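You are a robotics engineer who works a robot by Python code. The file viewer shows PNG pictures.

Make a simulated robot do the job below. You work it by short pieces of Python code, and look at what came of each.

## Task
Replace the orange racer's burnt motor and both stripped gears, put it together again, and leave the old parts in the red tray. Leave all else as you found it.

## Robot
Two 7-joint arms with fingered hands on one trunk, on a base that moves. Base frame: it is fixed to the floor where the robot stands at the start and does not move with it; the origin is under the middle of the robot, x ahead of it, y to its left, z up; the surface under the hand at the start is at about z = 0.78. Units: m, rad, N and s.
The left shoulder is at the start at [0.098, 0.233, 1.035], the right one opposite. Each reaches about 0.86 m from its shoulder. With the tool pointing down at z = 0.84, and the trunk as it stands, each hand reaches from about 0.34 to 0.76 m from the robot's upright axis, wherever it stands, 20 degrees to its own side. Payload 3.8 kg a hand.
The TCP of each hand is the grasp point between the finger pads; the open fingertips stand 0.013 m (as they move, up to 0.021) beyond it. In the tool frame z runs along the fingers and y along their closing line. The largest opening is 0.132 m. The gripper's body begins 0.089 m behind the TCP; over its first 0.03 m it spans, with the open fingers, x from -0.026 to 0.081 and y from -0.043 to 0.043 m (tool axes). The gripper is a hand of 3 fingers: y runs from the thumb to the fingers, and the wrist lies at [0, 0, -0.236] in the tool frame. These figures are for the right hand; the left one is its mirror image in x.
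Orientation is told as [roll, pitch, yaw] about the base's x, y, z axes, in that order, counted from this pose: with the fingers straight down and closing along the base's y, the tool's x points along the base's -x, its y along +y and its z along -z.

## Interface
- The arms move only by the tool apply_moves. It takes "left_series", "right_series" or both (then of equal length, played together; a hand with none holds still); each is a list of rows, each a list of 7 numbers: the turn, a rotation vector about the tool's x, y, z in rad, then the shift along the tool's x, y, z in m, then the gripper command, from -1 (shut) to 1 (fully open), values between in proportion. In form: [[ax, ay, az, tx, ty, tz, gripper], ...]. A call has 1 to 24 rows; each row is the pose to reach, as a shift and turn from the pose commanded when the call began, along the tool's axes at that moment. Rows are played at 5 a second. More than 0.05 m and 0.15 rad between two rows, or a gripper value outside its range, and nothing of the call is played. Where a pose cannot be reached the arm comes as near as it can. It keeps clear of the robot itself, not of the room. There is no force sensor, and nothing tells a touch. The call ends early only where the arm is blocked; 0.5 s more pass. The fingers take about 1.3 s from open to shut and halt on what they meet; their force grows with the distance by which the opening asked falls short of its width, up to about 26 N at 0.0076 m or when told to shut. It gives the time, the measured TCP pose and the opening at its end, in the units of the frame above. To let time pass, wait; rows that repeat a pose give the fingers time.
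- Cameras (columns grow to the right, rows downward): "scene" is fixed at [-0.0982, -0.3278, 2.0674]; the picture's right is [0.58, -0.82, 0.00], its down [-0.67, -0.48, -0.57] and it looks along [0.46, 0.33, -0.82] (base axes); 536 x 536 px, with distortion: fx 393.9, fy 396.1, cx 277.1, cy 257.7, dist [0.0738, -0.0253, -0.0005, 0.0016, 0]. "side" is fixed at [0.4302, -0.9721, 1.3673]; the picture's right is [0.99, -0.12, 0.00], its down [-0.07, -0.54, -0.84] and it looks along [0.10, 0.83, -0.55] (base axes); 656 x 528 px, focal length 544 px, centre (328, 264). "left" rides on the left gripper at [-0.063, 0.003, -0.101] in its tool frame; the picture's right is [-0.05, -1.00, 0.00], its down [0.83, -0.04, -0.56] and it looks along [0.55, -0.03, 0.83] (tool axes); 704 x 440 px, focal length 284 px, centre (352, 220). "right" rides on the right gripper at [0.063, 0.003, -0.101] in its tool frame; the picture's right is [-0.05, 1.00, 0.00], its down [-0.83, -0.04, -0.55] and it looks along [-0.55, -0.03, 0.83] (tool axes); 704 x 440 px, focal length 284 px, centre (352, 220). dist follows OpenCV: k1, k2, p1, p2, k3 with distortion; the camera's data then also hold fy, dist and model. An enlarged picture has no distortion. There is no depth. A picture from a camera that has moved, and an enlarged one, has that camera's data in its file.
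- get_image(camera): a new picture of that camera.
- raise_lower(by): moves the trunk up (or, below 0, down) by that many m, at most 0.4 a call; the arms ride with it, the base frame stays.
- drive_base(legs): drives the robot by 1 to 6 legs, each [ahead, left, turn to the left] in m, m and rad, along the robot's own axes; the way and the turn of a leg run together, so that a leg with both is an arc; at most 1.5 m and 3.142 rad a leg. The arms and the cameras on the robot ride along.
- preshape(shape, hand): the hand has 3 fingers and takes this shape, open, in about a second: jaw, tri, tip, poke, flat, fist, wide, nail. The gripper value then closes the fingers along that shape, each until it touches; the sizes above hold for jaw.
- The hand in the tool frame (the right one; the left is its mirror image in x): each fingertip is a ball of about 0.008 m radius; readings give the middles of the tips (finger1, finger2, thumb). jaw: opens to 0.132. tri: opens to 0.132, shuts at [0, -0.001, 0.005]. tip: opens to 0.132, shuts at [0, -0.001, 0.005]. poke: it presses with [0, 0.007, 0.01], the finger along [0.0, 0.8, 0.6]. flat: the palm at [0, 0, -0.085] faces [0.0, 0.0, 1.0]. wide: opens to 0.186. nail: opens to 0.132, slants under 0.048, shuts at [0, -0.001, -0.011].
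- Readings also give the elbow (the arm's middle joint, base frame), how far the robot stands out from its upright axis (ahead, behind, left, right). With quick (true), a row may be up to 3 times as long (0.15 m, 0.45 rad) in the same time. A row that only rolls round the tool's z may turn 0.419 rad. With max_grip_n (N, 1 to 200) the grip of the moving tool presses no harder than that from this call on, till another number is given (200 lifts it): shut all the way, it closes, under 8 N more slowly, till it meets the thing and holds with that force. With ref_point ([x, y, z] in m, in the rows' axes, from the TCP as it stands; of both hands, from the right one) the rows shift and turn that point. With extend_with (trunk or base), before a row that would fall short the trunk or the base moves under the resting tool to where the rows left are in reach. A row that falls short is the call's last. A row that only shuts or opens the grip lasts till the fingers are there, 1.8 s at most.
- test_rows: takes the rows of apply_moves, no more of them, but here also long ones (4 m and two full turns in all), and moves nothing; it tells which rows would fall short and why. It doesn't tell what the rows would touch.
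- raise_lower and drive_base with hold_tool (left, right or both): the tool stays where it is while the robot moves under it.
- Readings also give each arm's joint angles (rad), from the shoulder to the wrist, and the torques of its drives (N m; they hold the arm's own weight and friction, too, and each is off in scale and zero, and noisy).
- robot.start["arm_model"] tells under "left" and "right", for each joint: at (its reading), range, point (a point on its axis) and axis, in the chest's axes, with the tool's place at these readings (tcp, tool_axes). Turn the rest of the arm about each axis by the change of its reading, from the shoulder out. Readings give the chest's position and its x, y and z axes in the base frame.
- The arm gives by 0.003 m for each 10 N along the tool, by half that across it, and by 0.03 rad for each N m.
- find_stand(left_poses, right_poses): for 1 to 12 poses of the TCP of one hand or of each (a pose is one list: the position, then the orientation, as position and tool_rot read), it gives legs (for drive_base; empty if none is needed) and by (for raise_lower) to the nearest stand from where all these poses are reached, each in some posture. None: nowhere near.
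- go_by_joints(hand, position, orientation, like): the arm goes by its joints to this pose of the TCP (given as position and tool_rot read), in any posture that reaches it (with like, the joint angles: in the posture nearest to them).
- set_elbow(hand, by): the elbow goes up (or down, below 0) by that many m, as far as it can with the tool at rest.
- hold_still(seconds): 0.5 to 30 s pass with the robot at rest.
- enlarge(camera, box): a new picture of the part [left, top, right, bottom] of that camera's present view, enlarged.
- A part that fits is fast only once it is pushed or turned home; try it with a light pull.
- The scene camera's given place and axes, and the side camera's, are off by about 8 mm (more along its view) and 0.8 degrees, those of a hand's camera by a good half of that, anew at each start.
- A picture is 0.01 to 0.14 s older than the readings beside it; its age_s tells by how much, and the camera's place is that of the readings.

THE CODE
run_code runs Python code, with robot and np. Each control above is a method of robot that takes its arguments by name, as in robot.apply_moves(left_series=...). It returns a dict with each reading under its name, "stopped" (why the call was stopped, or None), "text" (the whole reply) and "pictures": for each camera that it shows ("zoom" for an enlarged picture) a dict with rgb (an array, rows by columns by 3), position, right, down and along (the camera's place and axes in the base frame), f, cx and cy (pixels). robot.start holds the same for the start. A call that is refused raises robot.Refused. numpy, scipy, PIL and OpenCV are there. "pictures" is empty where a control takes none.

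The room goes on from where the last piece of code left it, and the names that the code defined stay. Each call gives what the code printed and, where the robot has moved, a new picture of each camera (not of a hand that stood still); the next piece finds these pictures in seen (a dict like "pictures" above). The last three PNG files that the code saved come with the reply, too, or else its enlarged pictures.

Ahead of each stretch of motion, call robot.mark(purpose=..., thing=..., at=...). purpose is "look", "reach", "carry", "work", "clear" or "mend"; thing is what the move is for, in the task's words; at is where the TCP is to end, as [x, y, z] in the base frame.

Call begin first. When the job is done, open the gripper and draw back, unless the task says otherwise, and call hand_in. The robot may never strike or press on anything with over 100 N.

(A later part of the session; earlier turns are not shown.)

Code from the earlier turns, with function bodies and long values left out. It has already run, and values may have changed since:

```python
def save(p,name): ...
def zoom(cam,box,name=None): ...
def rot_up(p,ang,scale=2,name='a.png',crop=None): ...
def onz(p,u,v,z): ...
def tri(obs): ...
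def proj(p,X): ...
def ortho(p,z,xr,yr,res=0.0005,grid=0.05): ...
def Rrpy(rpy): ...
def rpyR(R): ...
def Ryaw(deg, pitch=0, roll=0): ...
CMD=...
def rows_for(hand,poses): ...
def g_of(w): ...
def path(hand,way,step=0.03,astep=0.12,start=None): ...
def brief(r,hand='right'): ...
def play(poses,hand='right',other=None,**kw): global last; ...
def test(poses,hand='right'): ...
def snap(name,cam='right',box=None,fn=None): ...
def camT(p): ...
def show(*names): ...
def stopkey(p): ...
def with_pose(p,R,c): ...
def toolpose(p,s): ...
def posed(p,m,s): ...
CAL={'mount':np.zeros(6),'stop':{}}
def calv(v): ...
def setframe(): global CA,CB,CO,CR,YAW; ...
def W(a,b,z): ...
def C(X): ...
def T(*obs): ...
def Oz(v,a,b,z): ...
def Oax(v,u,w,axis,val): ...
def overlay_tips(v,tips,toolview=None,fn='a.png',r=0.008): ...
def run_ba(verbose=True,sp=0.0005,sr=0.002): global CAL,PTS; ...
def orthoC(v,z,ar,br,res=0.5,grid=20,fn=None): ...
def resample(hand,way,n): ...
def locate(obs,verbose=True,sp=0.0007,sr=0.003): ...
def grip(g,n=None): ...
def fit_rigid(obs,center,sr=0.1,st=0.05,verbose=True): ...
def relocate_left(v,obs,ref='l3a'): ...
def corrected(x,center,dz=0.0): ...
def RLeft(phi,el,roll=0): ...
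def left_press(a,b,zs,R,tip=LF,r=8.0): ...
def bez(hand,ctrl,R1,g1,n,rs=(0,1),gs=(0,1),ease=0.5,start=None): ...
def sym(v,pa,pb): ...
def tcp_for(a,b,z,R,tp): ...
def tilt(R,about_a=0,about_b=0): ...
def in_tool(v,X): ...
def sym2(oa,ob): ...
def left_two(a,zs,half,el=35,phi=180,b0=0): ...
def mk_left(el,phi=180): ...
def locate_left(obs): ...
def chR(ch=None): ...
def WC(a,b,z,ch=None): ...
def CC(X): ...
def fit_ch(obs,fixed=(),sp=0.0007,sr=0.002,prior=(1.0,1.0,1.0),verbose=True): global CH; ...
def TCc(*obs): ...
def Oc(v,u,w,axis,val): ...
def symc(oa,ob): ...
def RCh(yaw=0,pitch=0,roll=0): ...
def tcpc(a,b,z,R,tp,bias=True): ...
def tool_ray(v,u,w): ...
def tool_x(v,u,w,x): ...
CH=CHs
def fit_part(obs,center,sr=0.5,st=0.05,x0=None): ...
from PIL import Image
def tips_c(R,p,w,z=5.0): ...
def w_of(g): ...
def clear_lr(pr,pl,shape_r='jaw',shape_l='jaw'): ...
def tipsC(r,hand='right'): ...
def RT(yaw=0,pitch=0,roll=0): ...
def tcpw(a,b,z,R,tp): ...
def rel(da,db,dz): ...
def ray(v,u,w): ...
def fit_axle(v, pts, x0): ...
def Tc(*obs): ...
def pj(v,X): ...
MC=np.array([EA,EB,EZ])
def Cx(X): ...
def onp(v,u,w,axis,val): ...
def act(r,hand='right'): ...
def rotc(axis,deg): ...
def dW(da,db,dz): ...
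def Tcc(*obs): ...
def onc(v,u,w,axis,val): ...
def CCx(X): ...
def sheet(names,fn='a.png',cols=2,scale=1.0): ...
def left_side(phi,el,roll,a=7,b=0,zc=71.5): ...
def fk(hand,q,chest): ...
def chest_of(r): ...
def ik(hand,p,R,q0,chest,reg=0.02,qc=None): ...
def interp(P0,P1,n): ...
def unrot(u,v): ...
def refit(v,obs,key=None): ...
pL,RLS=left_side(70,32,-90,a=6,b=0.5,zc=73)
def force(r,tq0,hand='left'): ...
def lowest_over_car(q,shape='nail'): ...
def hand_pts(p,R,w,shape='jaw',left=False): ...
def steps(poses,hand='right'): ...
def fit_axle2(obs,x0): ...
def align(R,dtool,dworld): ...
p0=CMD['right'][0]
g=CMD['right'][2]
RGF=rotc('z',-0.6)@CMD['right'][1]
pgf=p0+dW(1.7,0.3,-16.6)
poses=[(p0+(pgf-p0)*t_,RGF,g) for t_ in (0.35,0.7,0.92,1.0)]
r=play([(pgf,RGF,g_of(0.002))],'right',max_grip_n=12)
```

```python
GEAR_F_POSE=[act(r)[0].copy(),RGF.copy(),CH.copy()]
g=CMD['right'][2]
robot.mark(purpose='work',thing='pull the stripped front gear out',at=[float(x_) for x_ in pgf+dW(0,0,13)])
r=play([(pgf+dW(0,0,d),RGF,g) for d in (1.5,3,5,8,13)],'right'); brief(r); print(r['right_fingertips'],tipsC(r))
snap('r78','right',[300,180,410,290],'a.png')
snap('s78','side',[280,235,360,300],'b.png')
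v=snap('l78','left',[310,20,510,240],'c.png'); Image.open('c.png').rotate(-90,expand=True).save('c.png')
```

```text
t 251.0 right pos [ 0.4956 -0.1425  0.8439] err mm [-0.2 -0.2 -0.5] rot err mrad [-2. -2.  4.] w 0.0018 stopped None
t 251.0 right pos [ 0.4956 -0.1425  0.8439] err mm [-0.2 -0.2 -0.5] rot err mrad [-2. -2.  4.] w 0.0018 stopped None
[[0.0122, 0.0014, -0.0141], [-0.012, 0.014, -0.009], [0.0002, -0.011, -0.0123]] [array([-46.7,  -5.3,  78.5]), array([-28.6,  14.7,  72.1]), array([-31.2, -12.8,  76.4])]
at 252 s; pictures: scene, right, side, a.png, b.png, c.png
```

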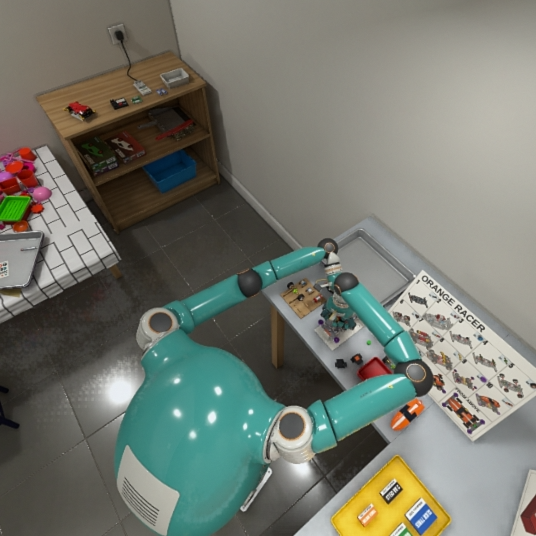

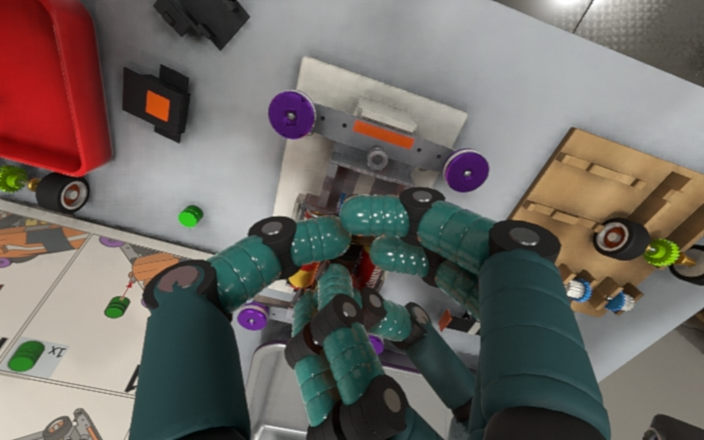

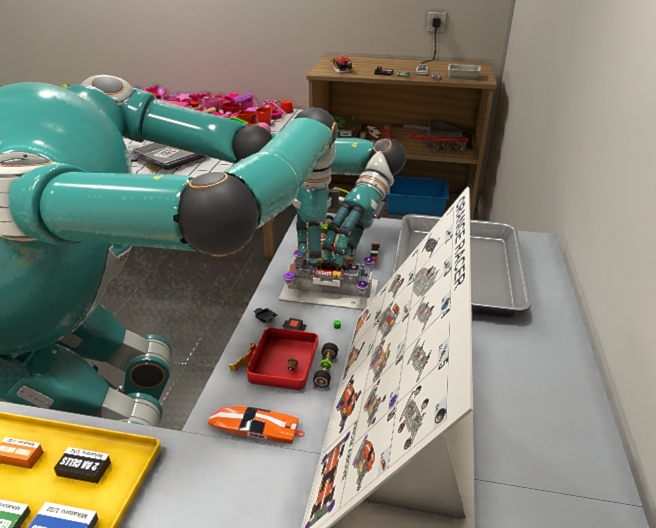

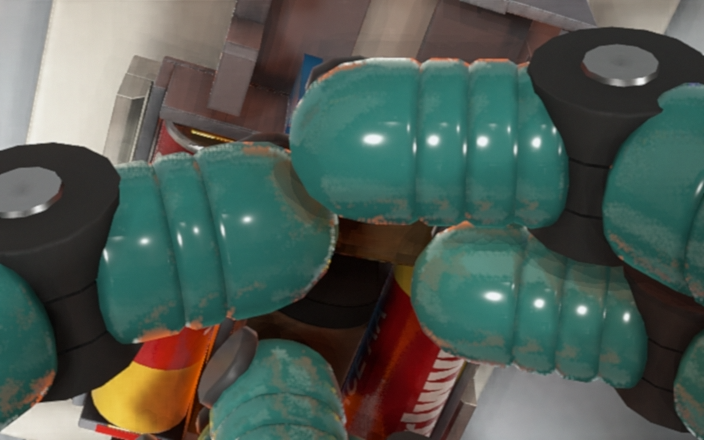

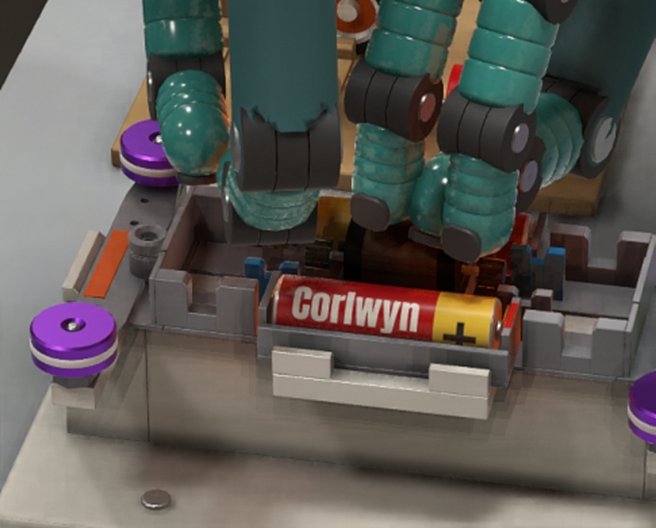

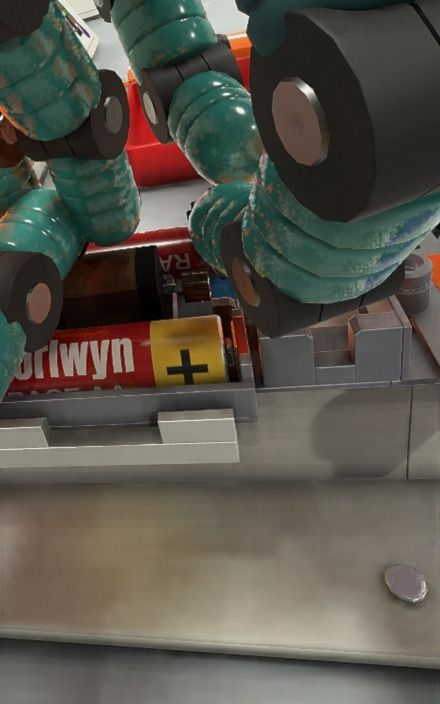

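```python
RM=RCh(0,-3,0); pM=tcpc(0,0,54,RM,[0,0,0])
for phi in (65,72):
  for el in (36,42):
    for roll in (-100,-115,-130):
        Rr=RLeft(phi,el,roll)
        p_=WC(35,9,63.3)-Rr@np.array([0,-1,2.2])/1000
        tp=[np.round(CCx(p_+Rr@np.array(t_)/1000)).astype(int).tolist() for t_ in ([-12.2,4.5,3.8],[12.2,3.5,5.2],[0,-24,-17],[0,-45,-50],[-65,3,-108])]
        q=np.array(r['left_joint angles']); q,e1,e2=ik('left',p_,Rr,q,chest_of(r))
        print(phi,el,roll,tp,[clear_lr([pM+dW(0,0,dz),RM,g_of(0.013)],[p_,Rr,-1],'nail')[0].item() for dz in (0,15,35)],np.round(q[3:],2),round(e1,1))
```

```text
65 36 -100 [[23, 8, 68], [45, 0, 63], [43, 37, 56], [56, 74, 59], [11, 108, 140]] [-3.3, -4.1, -2.5] [ 0.19 -1.35  1.73  1.58] 10.7
65 36 -115 [[24, 6, 71], [46, 2, 61], [38, 38, 58], [45, 76, 62], [13, 97, 153]] [0.6, -0.1, 4.1] [ 0.19 -1.35  1.73  1.84] 10.8
65 36 -130 [[26, 4, 72], [46, 4, 58], [32, 39, 60], [35, 77, 67], [18, 86, 164]] [3.1, 3.9, 10.2] [ 0.19 -1.34  1.73  2.1 ] 10.9
65 42 -100 [[22, 8, 68], [45, 0, 63], [44, 37, 59], [56, 74, 66], [7, 101, 148]] [-3.4, -3.9, -3.1] [ 0.2  -1.42  1.73  1.59] 8.0
65 42 -115 [[24, 5, 70], [46, 2, 60], [38, 39, 61], [45, 76, 69], [8, 88, 160]] [0.5, 0.4, 3.8] [ 0.2  -1.42  1.73  1.85] 8.1
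65 42 -130 [[26, 3, 71], [46, 5, 58], [32, 39, 63], [35, 77, 73], [14, 76, 170]] [3.1, 4.6, 3.3] [ 0.19 -1.41  1.72  2.11] 8.2
72 36 -100 [[23, 7, 68], [46, 2, 63], [40, 38, 56], [48, 76, 59], [-1, 105, 140]] [-1.9, -3.3, -2.7] [ 0.23 -1.43  1.7   1.66] 1.2
72 36 -115 [[24, 5, 71], [47, 3, 61], [34, 38, 58], [37, 77, 62], [2, 94, 153]] [2.0, 1.0, 4.2] [ 0.22 -1.43  1.7   1.92] 1.3
72 36 -130 [[27, 3, 72], [47, 5, 58], [29, 38, 60], [27, 77, 67], [9, 83, 164]] [1.5, 5.3, 7.0] [ 0.22 -1.43  1.7   2.18] 1.4
72 42 -100 [[23, 6, 68], [46, 2, 63], [40, 38, 59], [48, 76, 66], [-4, 97, 148]] [-1.9, -2.9, -2.6] [ 0.35 -1.5   1.69  1.75] 0.0
72 42 -115 [[24, 4, 70], [47, 4, 60], [34, 39, 61], [37, 77, 69], [-1, 85, 160]] [2.0, 1.6, 4.3] [ 0.34 -1.5   1.69  2.01] 0.0
72 42 -130 [[27, 2, 71], [47, 6, 58], [29, 38, 63], [27, 76, 73], [6, 73, 170]] [0.0, 6.0, 0.2] [ 0.32 -1.49  1.69  2.26] 0.0
at 252 s; pictures: none, as the robot has not moved
```

```python
LFI=np.array([-12.2,8+33.5,5.5]); LTH=np.array([0,-9-33.5,4.0])
dt=(LTH-LFI); L_=np.linalg.norm(dt)
dw=WC(42,18,61.7)-WC(-42,18,60.6); dw/=np.linalg.norm(dw)
for el in (33,38):
    RF_=align(RLeft(90,el,0),dt/L_,dw)
    pF=(WC(42,18,61.7)+WC(-42,18,60.6))/2-RF_@(LTH+LFI)/2000
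    q,e1,e2=ik('left',pF,RF_,np.array([1.6,0.3,-0.45,1.2,-1.5,1.5,0.6]),chest_of(r))
    print(el,L_,np.round(MC@RF_,2).tolist(),np.round(q,2),e1,[clear_lr([pM+dW(0,0,dz),RM,g_of(0.013)],[pF,RF_,g_of(0.067)],'nail') for dz in (0,15,35)])
RF_=align(RLeft(90,33,0),dt/L_,dw); pF=(WC(42,18,61.7)+WC(-42,18,60.6))/2-RF_@(LTH+LFI)/2000
p0=CMD['right'][0]; g=CMD['right'][2]
ptray=W(-49,-221,15.5)
poses=bez('right',[p0+dW(-10,0,35),W(-55,-110,120),W(-49,-221,90),ptray],RT(15,0,0),g,20,rs=(0.2,0.8))
Lp=CMD['left'][0]
l1=[CMD['left']]*3+[(Lp+dW(0,0,8),RLS,-1),(Lp+dW(0,1,20),RLS,-1)]
lposes=l1+bez('left',[Lp+dW(0,8,55),pF+dW(0,3,45),pF+dW(0,0,10)],RF_,g_of(0.067),15,rs=(0.0,0.88),gs=(0.1,0.8),ease=0.3,start=l1[-1])
def low_left(l):
    Pn,rn=hand_pts(l[0],l[1],w_of(l[2]),'jaw',True); m=(np.abs(Pn[:,0])<78+rn)&(np.abs(Pn[:,1])<50+rn*0.5); return round(float((Pn[m,2]-rn[m]).min()),1)
for q,l in zip(poses,lposes): print(np.round(C(q[0])),np.round(C(l[0])),clear_lr(q,l,'nail')[0],low_left(l))
print(steps(poses),steps(lposes,'left'))
t=robot.test_rows(left_series=rows_for('left',lposes),right_series=rows_for('right',poses)); print(t['text'][:300])
```

```text
33 84.89458168811483 [[0.13, -0.99, -0.02], [-0.54, -0.06, -0.84], [0.83, 0.12, -0.54]] [ 1.56  0.35 -0.45  1.25 -1.54  1.47  0.74] 0.003944315874579333 [(np.float64(9.6), array([-16.,  48., 113.]), array([-47.,  60., 118.])), (np.float64(6.8), array([-15.,  53., 117.]), array([-41.,  69., 123.])), (np.float64(8.8), array([-15.,  53., 137.]), array([-36.,  78., 128.]))]
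38 84.89458168811483 [[0.13, -0.99, -0.01], [-0.61, -0.07, -0.79], [0.78, 0.11, -0.61]] [ 1.6   0.36 -0.49  1.26 -1.58  1.5   0.79] 0.004513868839373435 [(np.float64(7.6), array([-16.,  43., 123.]), array([-42.,  63., 127.])), (np.float64(5.3), array([-16.,  48., 128.]), array([-42.,  63., 127.])), (np.float64(3.5), array([-15.,  53., 137.]), array([-36.,  72., 133.]))]
[-38.  -4.  72.] [ 8.  1. 67.] 6.9 43.6
[-40. -10.  79.] [ 8.  1. 67.] 8.7 43.6
[-42. -19.  85.] [ 8.  1. 67.] 13.0 43.6
[-44. -31.  90.] [ 8.  1. 75.] 17.9 51.6
[-46. -44.  94.] [ 8.  2. 87.] 22.2 63.6
[-47. -59.  97.] [ 8.  2. 90.] 28.9 67.6
[-48. -74.  98.] [ 8.  3. 93.] 36.2 71.5
[-49. -91.  98.] [ 8.  4. 97.] 45.1 74.1
[ -50. -108.   98.] [  8.   6. 101.] 56.5 76.8
[ -50. -125.   96.] [  7.   8. 104.] 66.3 79.2
[ -50. -141.   92.] [  6.  10. 108.] 76.1 81.6
[ -50. -157.   87.] [  4.  14. 109.] 89.5 82.2
[ -50. -172.   81.] [  2.  16. 106.] 103.6 79.0
[ -50. -186.   73.] [  1.  18. 102.] 116.8 75.3
[ -50. -198.   64.] [ 1. 19. 98.] 128.7 72.2
[ -50. -208.   54.] [ 0. 19. 93.] 138.8 69.8
[ -49. -214.   43.] [ 0. 19. 89.] 146.5 68.2
[ -49. -219.   33.] [-0. 19. 85.] 152.3 68.0
[ -49. -220.   23.] [-0. 19. 82.] 154.9 64.9
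[ -49. -221.   16.] [-0. 19. 79.] 155.8 61.9
(np.float64(0.01702166734678897), np.float64(0.008067564817747739)) (np.float64(0.012041594578792307), np.float64(0.0968941754803072))
every row is in reach
left fingertips at the last pose, as now bent (base frame): [[0.53, -0.129, 0.847], [0.529, -0.144, 0.867], [0.535, -0.134, 0.859]]
right fingertips at the last pose, as now bent (base frame): [[0.406, -0.344, 0.81], [0.43, -0.334, 0.807], [0.417, -0.359, 0.806]]
at 254 s; pictures: scene, side
```

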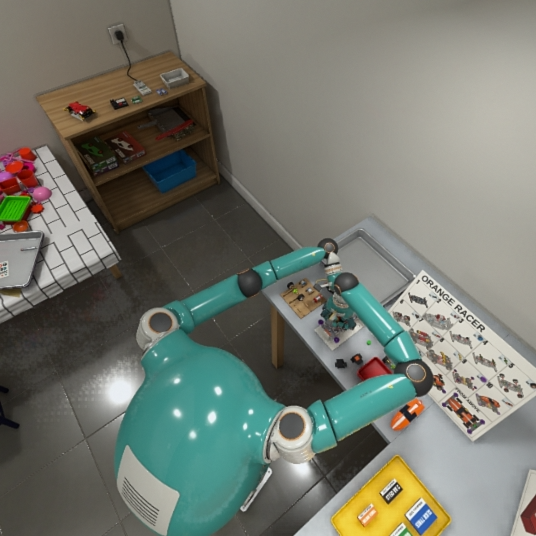

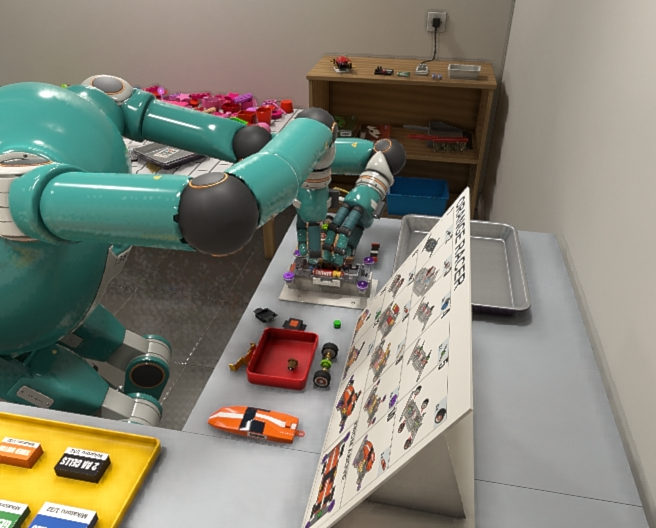

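```python
RF_=align(RLeft(90,30,0),dt/L_,dw); pF=(WC(42,18,61.7)+WC(-42,18,60.6))/2-RF_@(LTH+LFI)/2000
lposes=l1+bez('left',[Lp+dW(0,8,55),pF+dW(0,3,45),pF+dW(0,0,9)],RF_,g_of(0.066),15,rs=(0.0,0.88),gs=(0.1,0.8),ease=0.3,start=l1[-1])
print(steps(lposes,'left'),min(low_left(l) for l in lposes[4:]))
robot.mark(purpose='carry',thing='stripped front gear to the red tray',at=[float(x_) for x_ in ptray])
r=play(poses,'right',other=lposes); brief(r); brief(r,'left'); print(r['right_fingertips'],r['left_fingertips'],tipsC(r,'left'))
snap('r79','right',[250,130,460,300],'a.png')
snap('s79','side',[280,225,385,305],'b.png')
snap('l79','left',[200,60,500,280],'c.png')
```

```text
(np.float64(0.012041594578792307), np.float64(0.09758929852777125)) 60.8
t 258.9 right pos [ 0.4178 -0.3483  0.7954] err mm [ 0.2 -1.5 -0.1] rot err mrad [ 2.  2. -3.] w 0.002 stopped None
t 258.9 right pos [ 0.4178 -0.3483  0.7954] err mm [ 0.2 -1.5 -0.1] rot err mrad [ 2.  2. -3.] w 0.002 stopped None
t 258.9 left pos [ 0.5364 -0.1319  0.8568] err mm [ 0.1  0.6 -1. ] rot err mrad [ 1. -0.  4.] w 0.0657 stopped None
[[0.0122, 0.0014, -0.0141], [-0.0119, 0.013, -0.0099], [-0.0002, -0.0114, -0.011]] [[-0.0113, 0.0405, 0.005], [0.0116, 0.0411, 0.0058], [-0.0003, -0.0414, 0.0032]] [array([-41.4,  18.5,  69.5]), array([-38.9,   6.4,  88.8]), array([41.3, 19.6, 70. ])]
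at 259 s; pictures: scene, right, left, side, a.png, b.png, c.png
```

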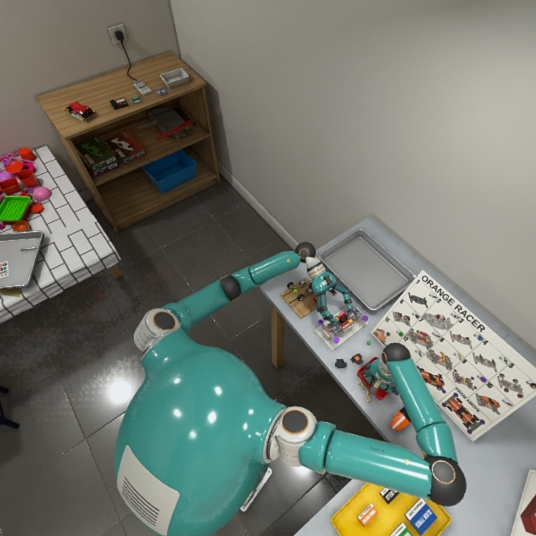

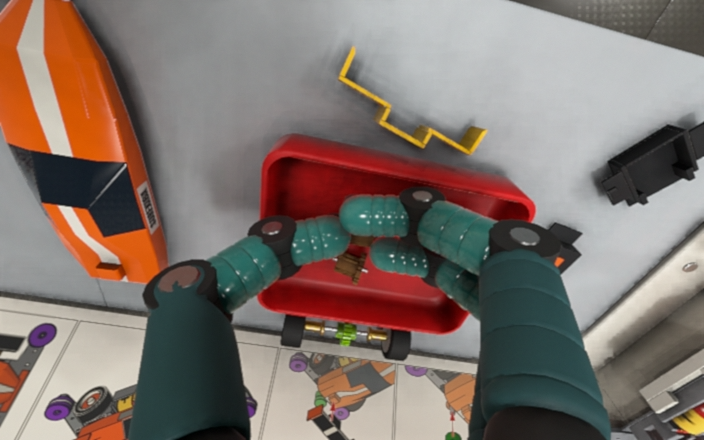

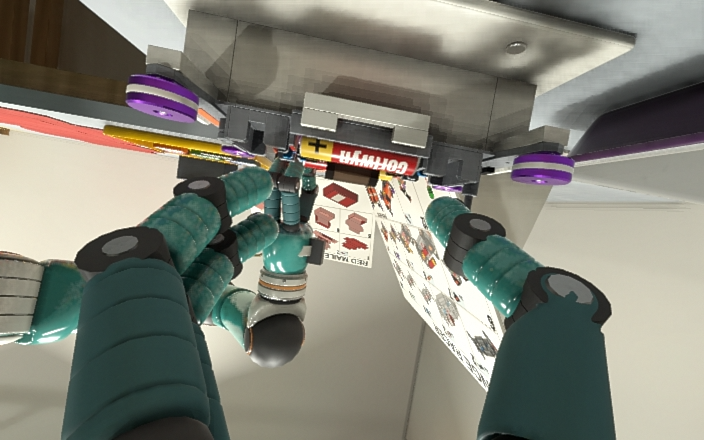

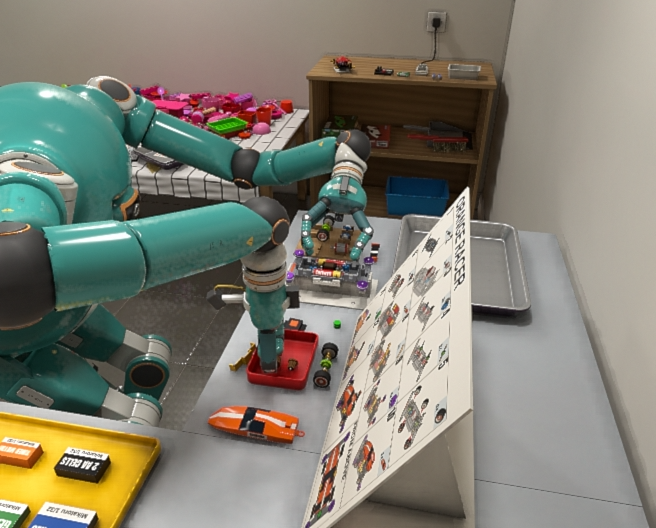

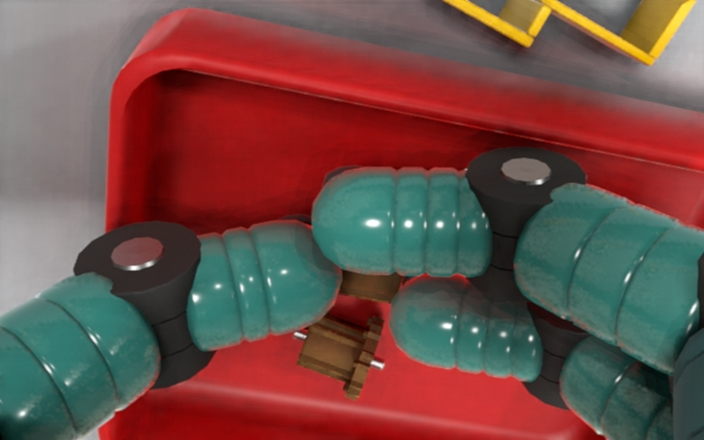

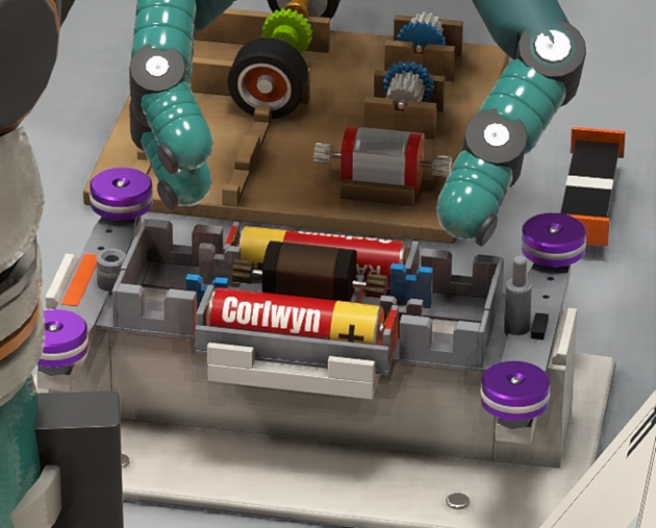

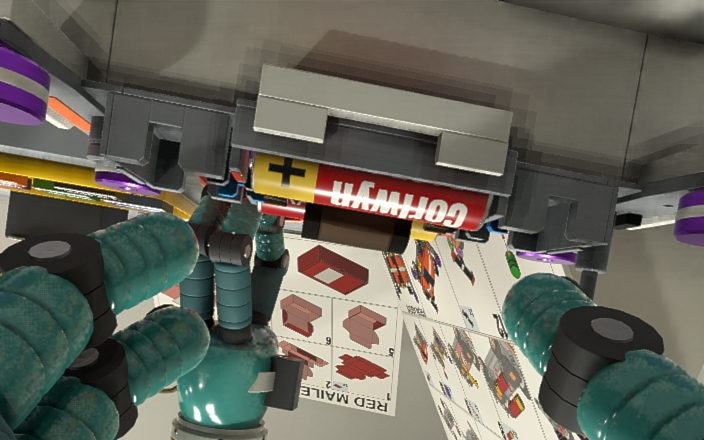

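```python
tq0=np.array(r['left_joint torques'])
p0=CMD['right'][0]; Rc=CMD['right'][1]; Lp=CMD['left'][0]; gl=CMD['left'][2]
robot.mark(purpose='clear',thing='stripped front gear in the red tray',at=[float(x_) for x_ in p0+dW(0,0,22)])
r=play([(p0,Rc,g_of(0.014))],'right')
print(r['right_fingertips'])
poses=[(p0+dW(0,0.1*d,d),Rc,g_of(0.014)) for d in (2,5,10,16,23,30)]
lposes=[(Lp+dW(0,-0.8,-d),RF_,gl) for d in (4,7.5,10,12,13.5,14.5)]
r=play(poses,'right',other=lposes); brief(r); brief(r,'left'); print(r['left_fingertips'],tipsC(r,'left'),force(r,tq0))
snap('r80','right',[220,60,520,330],'a.png')
snap('s80','side',[280,225,385,305],'b.png')
snap('l80','left',[200,60,500,280],'c.png')
```

```text
t 260.0 right pos [ 0.4178 -0.3483  0.7956] err mm [ 0.2 -1.5  0.1] rot err mrad [ 2.  2. -3.] w 0.0132 stopped None
[[0.0124, 0.0143, -0.0114], [-0.0128, 0.0159, -0.0103], [0.0002, -0.0171, -0.0117]]
t 261.9 right pos [ 0.4182 -0.3436  0.8274] err mm [-0.3  0.3  1.9] rot err mrad [ 2.  2. -3.] w 0.0144 stopped None
t 261.9 right pos [ 0.4182 -0.3436  0.8274] err mm [-0.3  0.3  1.9] rot err mrad [ 2.  2. -3.] w 0.0144 stopped None
t 261.9 left pos [ 0.5367 -0.1326  0.8474] err mm [0.7 0.7 4.1] rot err mrad [-5. -7.  1.] w 0.0648 stopped None
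[[-0.0113, 0.0405, 0.005], [0.0116, 0.0411, 0.0058], [0.0005, -0.0408, 0.0049]] [array([-40.8,  18. ,  59.7]), array([-38.5,   6. ,  79.1]), array([41.3, 17. , 60.8])] [ 1.2  1.5 -6.8]
at 262 s; pictures: scene, right, left, side, a.png, b.png, c.png
```

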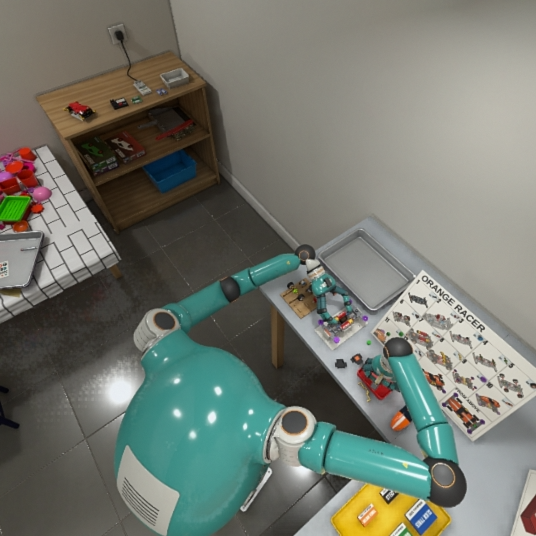

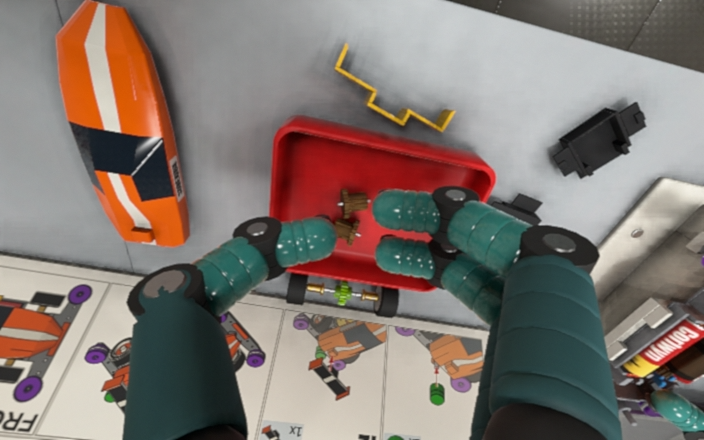

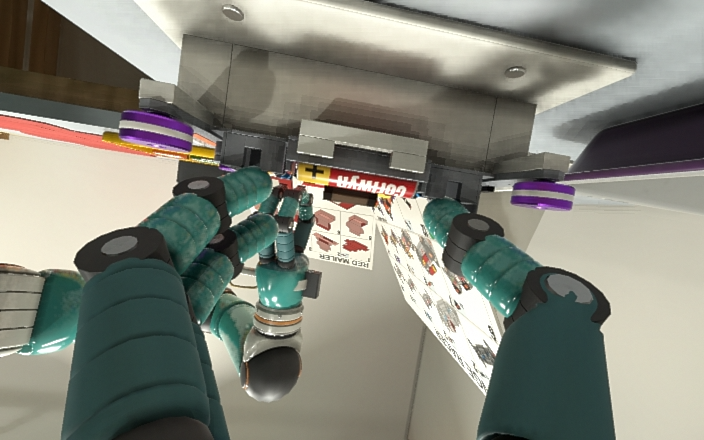

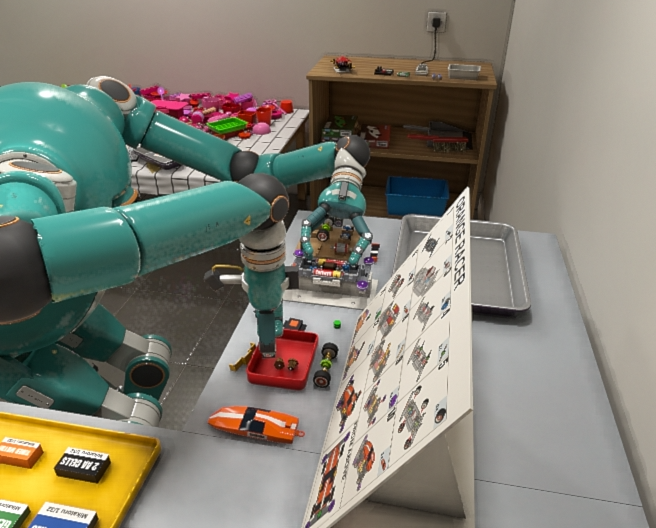

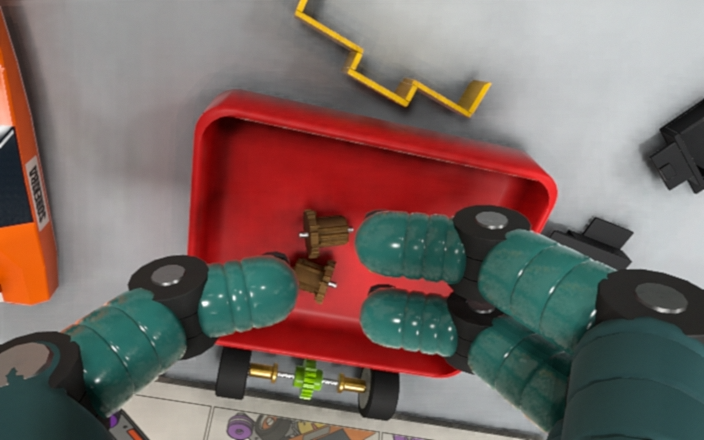

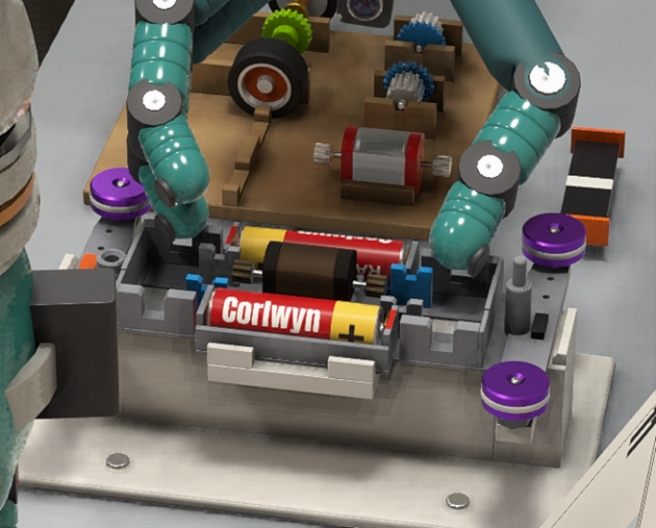

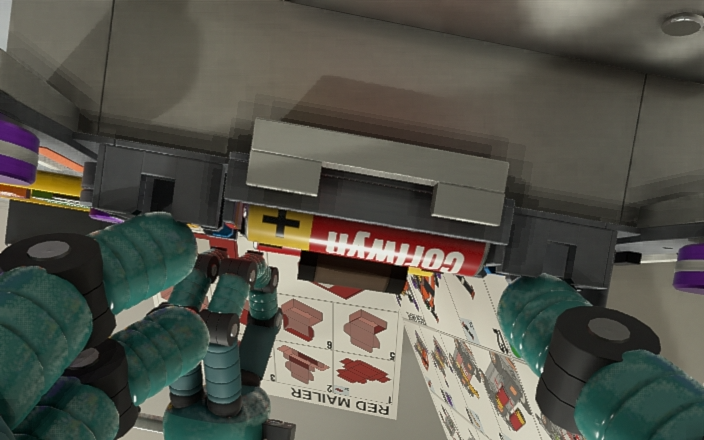

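```python
snap('s80b','side',[308,252,352,288],'a.png')
snap('s80c','side',[322,226,362,260],'b.png')
snap('c80','scene',[322,305,362,345],'c.png')
RM=RCh(0,2,0); pM=tcpc(0,0.3,54.2,RM,[0,0,0])
Lact=[act(r,'left')[0],RF_,gl]
phov=pM+dW(0,0,16)
p0=CMD['right'][0]
poses=bez('right',[p0+dW(0,5,55),W(-5,-110,125),W(0,-10,105),phov],RM,g_of(0.015),16,rs=(0.1,0.7))
cl=[clear_lr(q,Lact,'nail')[0].item() for q in poses]
print([(tuple(np.round(C(q[0])).astype(int).tolist()),c_,lowest_over_car(q)) for q,c_ in zip(poses,cl)],steps(poses),clear_lr([pM,RM,g_of(0.015)],Lact,'nail'))
```

```text
[((-48, -216, 55), 148.8, None), ((-47, -210, 66), 145.1, None), ((-43, -201, 76), 138.2, None), ((-39, -188, 85), 128.8, None), ((-34, -173, 93), 117.9, None), ((-29, -155, 99), 106.2, None), ((-24, -136, 103), 94.1, None), ((-19, -117, 105), 79.2, None), ((-14, -97, 106), 63.3, 128.7), ((-10, -78, 105), 48.4, 110.3), ((-7, -59, 102), 36.1, 104.1), ((-4, -42, 99), 26.9, 100.2), ((-2, -26, 93), 20.0, 94.7), ((-1, -13, 86), 13.6, 87.8), ((-1, -4, 78), 10.5, 79.7), ((-1, 0, 70), 10.1, 71.3)] (np.float64(0.02027587999017189), np.float64(0.028200216377380405)) (np.float64(11.2), array([12., 16., 64.]), array([41., 17., 60.]))
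at 262 s; pictures: a.png, b.png, c.png
```

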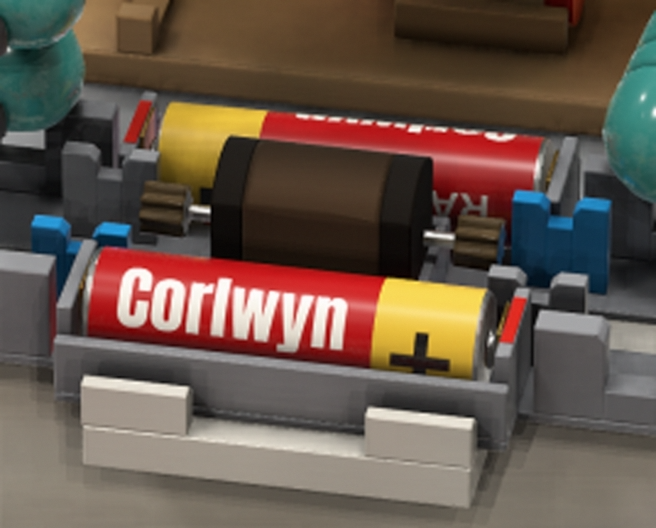

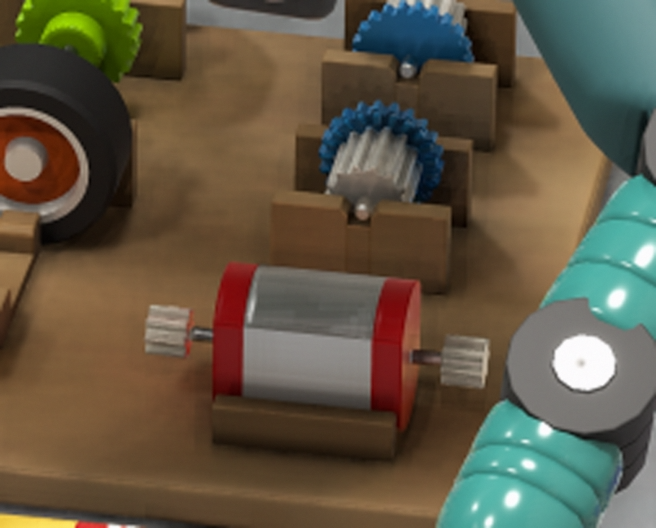

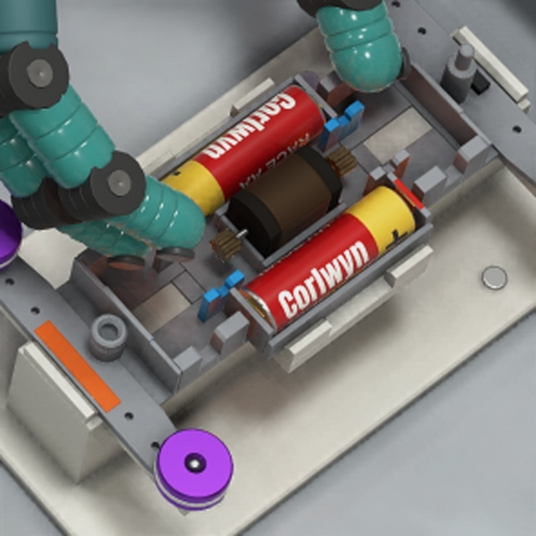

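```python
robot.mark(purpose='reach',thing='burnt motor',at=[float(x_) for x_ in pM])
poses=[(a_,b_,g_of(0.0175)) for a_,b_,c_ in poses]
r=play(poses,'right'); brief(r); brief(r,'left'); print(r['right_fingertips'],tipsC(r))
snap('r81','right',[230,40,480,300],'a.png')
snap('r81b','right',[300,140,410,250],'b.png')
snap('s81','side',[300,240,364,292],'c.png')
```

```text
t 265.6 right pos [ 0.5318 -0.1499  0.8512] err mm [1.6 0.4 1.5] rot err mrad [-2. -2. -1.] w 0.017 stopped None
t 265.6 right pos [ 0.5318 -0.1499  0.8512] err mm [1.6 0.4 1.5] rot err mrad [-2. -2. -1.] w 0.017 stopped None
t 265.6 left pos [ 0.5364 -0.1323  0.8477] err mm [0.4 1.  4.4] rot err mrad [-5. -4. -2.] w 0.0659 stopped None
[[0.012, 0.0156, -0.011], [-0.0116, 0.0168, -0.0111], [0.0, -0.0177, -0.0114]] [array([-10.2,  16.8,  82.6]), array([13.4, 17.9, 81.9]), array([  1.8, -16.5,  82.6])]
at 266 s; pictures: scene, right, side, a.png, b.png, c.png
```

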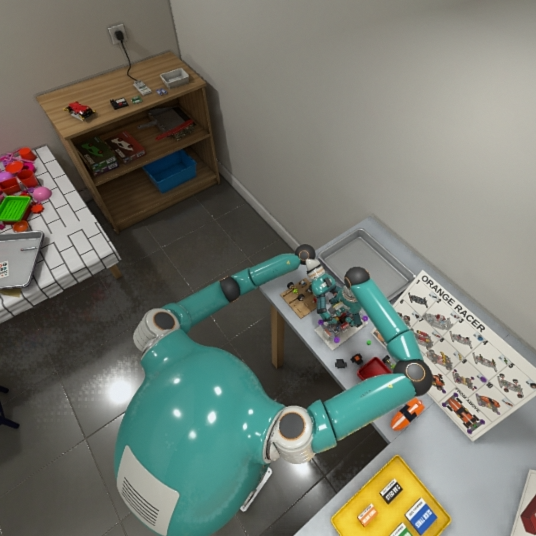

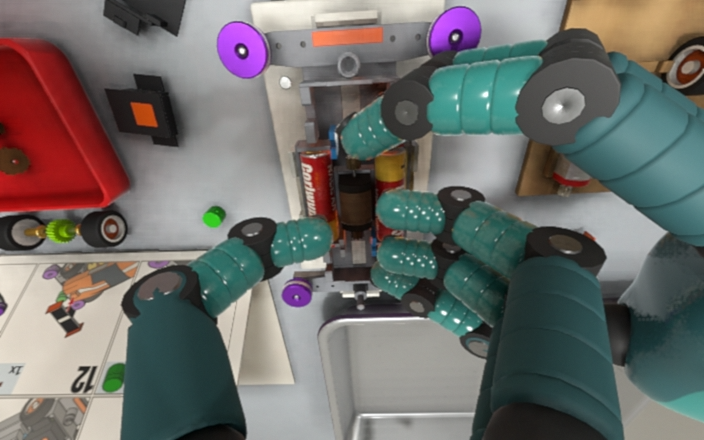

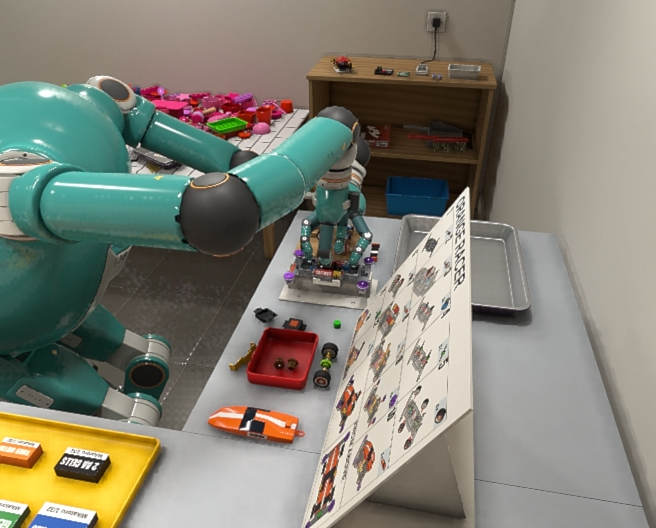

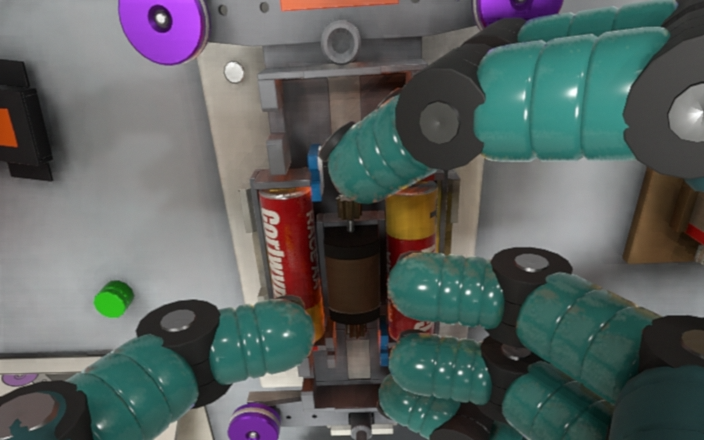

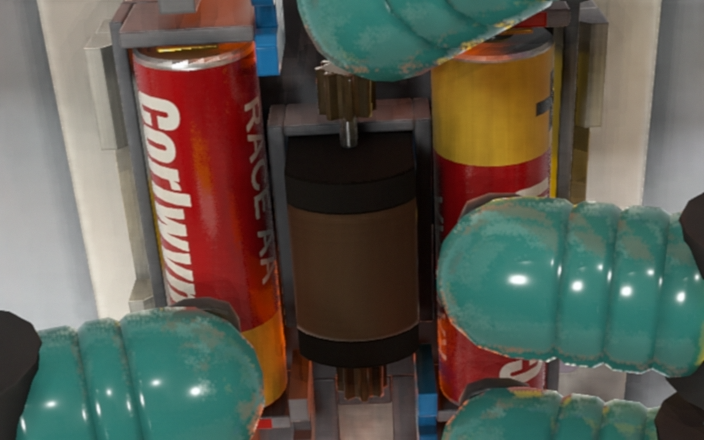

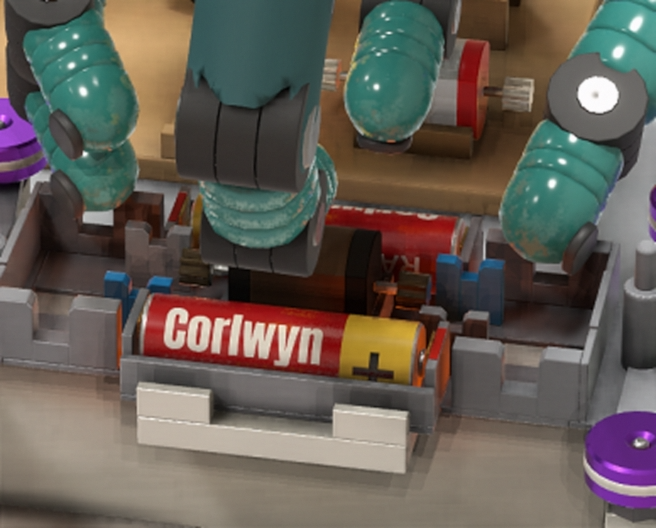

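```python
fit_ch([('r81','FR',161,18),('r81','RR',254,427),('r81',(-67,-27,43.3),222,9),('r81',(-67,-18,43.3),264,7),('r81',(61,0,66.8),361,434)])
print('front shaft root',onc('r81b',349,146,2,52.3),'front top',onc('r81b',350,181,2,62),'rear top',onc('r81b',360,367,2,62),'flat edges',onc('r81b',287,215,2,58.5),onc('r81b',416,210,2,58.5),onc('r81b',299,330,2,58.5),onc('r81b',418,326,2,58.5))
print('side',Tcc(('r81b',349,146),('s80b',212,210)),Tcc(('r81b',287,205),('s80b',243,193)),Tcc(('r81b',298,327),('s80b',381,205)))
print('cradle',[onc('r81b',u,v,2,51.5) for u,v in [(271,122),(430,120),(350,135),(350,122)]])
print(tipsC(r))
```

```text
chassis [-0.8  -0.02  0.43] res [-1. -1.  1. -0.  3. -1. -3. -1.  0.  7.]
  right rot mrad [ 0.2 -1.7 -0.2] shift [ 0.05 -0.03  5.12]
front shaft root [-10.3   0.6  52.3] front top [-10.1   0.7  62. ] rear top [15.9  0.5 62. ] flat edges [-4.5 -7.2 58.5] [-4.2  8.3 58.5] [12.1 -7.1 58.5] [12.3  8.1 58.5]
side (array([-12.2,   0.2,  53.8]), [1.25, 1.25]) (array([-7.6, -7.1, 61.1]), [0.52, 0.52]) (array([ 9.4, -7.1, 61.3]), [0.36, 0.36])
cradle [array([-13.7,  -8.7,  51.5]), array([-12.8,  10.6,  51.5]), array([-11.4,   0.8,  51.5]), array([-13.1,   0.9,  51.5])]
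[array([-9.8, 16.9, 82.6]), array([13.8, 17.7, 81.9]), array([  1.7, -16.6,  82.6])]
at 266 s; pictures: none, as the robot has not moved
```

```python
snap('r81c','right',[200,0,500,100],'a.png')
snap('r81d','right',[265,255,405,325],'b.png')
print([k for k in CAL.keys()][:12], type(CAL))
```

```text
['mount', 'stop'] <class 'dict'>
at 266 s; pictures: a.png, b.png
```

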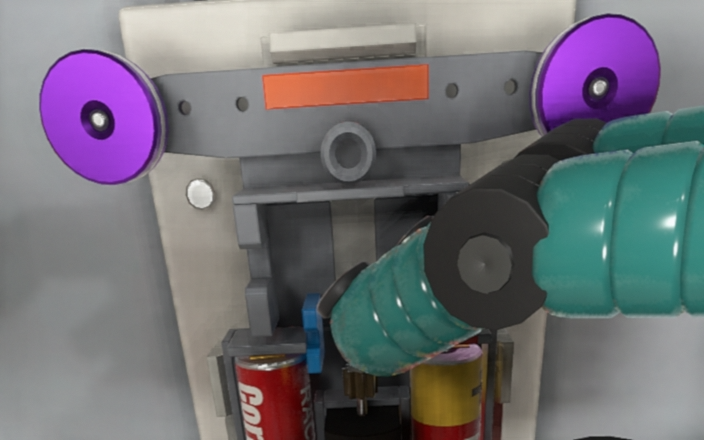

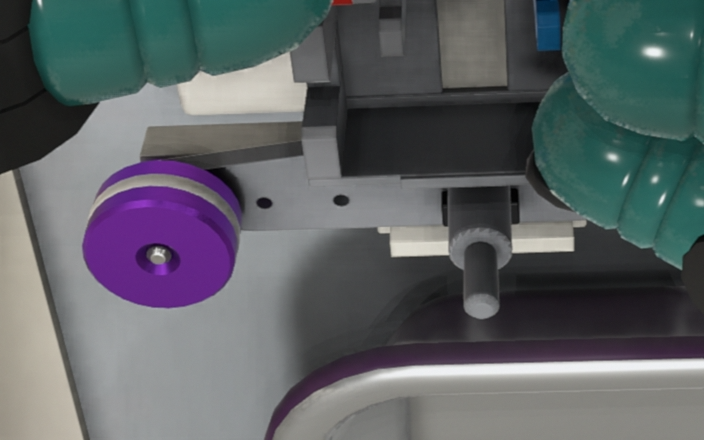

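```python
fit_ch([('r81c','FR',97,119),('r81c','FL',598,87),('r81d','RR',158,255),('r81c',(-67,-27,43.3),184,107),('r81c',(-67,-18,43.3),242,103),('r81c',(-67,18,43.3),452,90),('r81c',(-67,27,43.3),510,86),('r81d',(61,0,66.8),482,305),('r81d',(67,-27,43.3),264,202),('r81d',(67,-18,43.3),341,200)],fixed=[('r81c','scrFR',200,193)])
print('front shaft root',onc('r81b',349,146,2,52.3),'front top',onc('r81b',350,181,2,62),'rear top',onc('r81b',360,367,2,62),'flat edges',onc('r81b',287,215,2,58.5),onc('r81b',416,210,2,58.5),onc('r81b',299,330,2,58.5),onc('r81b',418,326,2,58.5))
print('side',Tcc(('r81b',349,146),('s80b',212,210)),Tcc(('r81b',287,205),('s80b',243,193)),Tcc(('r81b',298,327),('s80b',381,205)))
print('cradle',[onc('r81b',u,v,2,51.5) for u,v in [(271,122),(430,120),(350,135),(350,122)]])
print(tipsC(r))
```

```text
chassis [-0.21 -0.46 -0.13] res [-1. -1.  2. -1. -1.  2.  5. -1. -1.  0. -0. -0. -5.  1. -2.  1.  6. -1. -2. -1. -1.  1.]
  right rot mrad [ 0.8 -1.6  0.7] shift [ 0.2  -0.97  0.78]
front shaft root [-12.6   0.1  52.3] front top [-12.6   0.2  62. ] rear top [12.4  0.3 62. ] flat edges [-7.  -7.4 58.5] [-6.9  7.6 58.5] [ 8.9 -7.1 58.5] [ 9.   7.6 58.5]
side (array([-13.5,   0. ,  53.6]), [0.36, 0.36]) (array([-8.9, -7. , 60.6]), [0.42, 0.42]) (array([ 8. , -6.8, 60.6]), [0.76, 0.76])
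cradle [array([-15.8,  -8.9,  51.5]), array([-15.1,   9.8,  51.5]), array([-13.7,   0.3,  51.5]), array([-15.3,   0.4,  51.5])]
[array([-10.6,  17.2,  82.6]), array([13. , 18.3, 81.9]), array([  1.2, -16.2,  82.6])]
at 266 s; pictures: none, as the robot has not moved
```

```python
p0=CMD['right'][0]; g=CMD['right'][2]
RM=RCh(0,1,0)
pM=p0+dW(-0.6,-0.2,-17.4)
poses=[(p0+(pM-p0)*t_,RM,g) for t_ in (0.35,0.7,0.92,1.0)]
r=play(poses,'right'); brief(r); print(r['right_fingertips'],tipsC(r))
pM=pM+dW(0,0,-1.5)
r=play([(pM,RM,g_of(0.009)),(pM,RM,g_of(0.000))],'right',max_grip_n=18); brief(r); print(r['right_fingertips'],tipsC(r))
snap('r82','right',[300,170,410,280],'a.png')
snap('s82','side',[300,240,364,292],'b.png')
snap('l82','left',[290,150,410,240],'c.png'); Image.open('c.png').rotate(180).save('c.png')
```

```text
t 266.9 right pos [ 0.5288 -0.1497  0.8342] err mm [-0.7  0.6  1.9] rot err mrad [ 1.  2. -4.] w 0.017 stopped None
t 266.9 right pos [ 0.5288 -0.1497  0.8342] err mm [-0.7  0.6  1.9] rot err mrad [ 1.  2. -4.] w 0.017 stopped None
[[0.012, 0.0156, -0.011], [-0.0116, 0.0168, -0.0111], [0.0, -0.0177, -0.0114]] [array([-13.7,  16.5,  65.4]), array([ 9.9, 17.6, 65.1]), array([ -1.8, -16.9,  65.6])]
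t 268.2 right pos [ 0.5289 -0.1509  0.8324] err mm [-0.6 -0.6  1.6] rot err mrad [ 0.  1. -4.] w 0.0101 stopped None
t 268.2 right pos [ 0.5289 -0.1509  0.8324] err mm [-0.6 -0.6  1.6] rot err mrad [ 0.  1. -4.] w 0.0101 stopped None
[[0.0109, 0.0135, -0.0106], [-0.0122, 0.0127, -0.0114], [0.0005, -0.0135, -0.0113]] [array([-12.1,  13.2,  63.2]), array([11. , 12.4, 63.6]), array([ -1.8, -13.8,  63.7])]
at 268 s; pictures: scene, right, side, a.png, b.png, c.png
```

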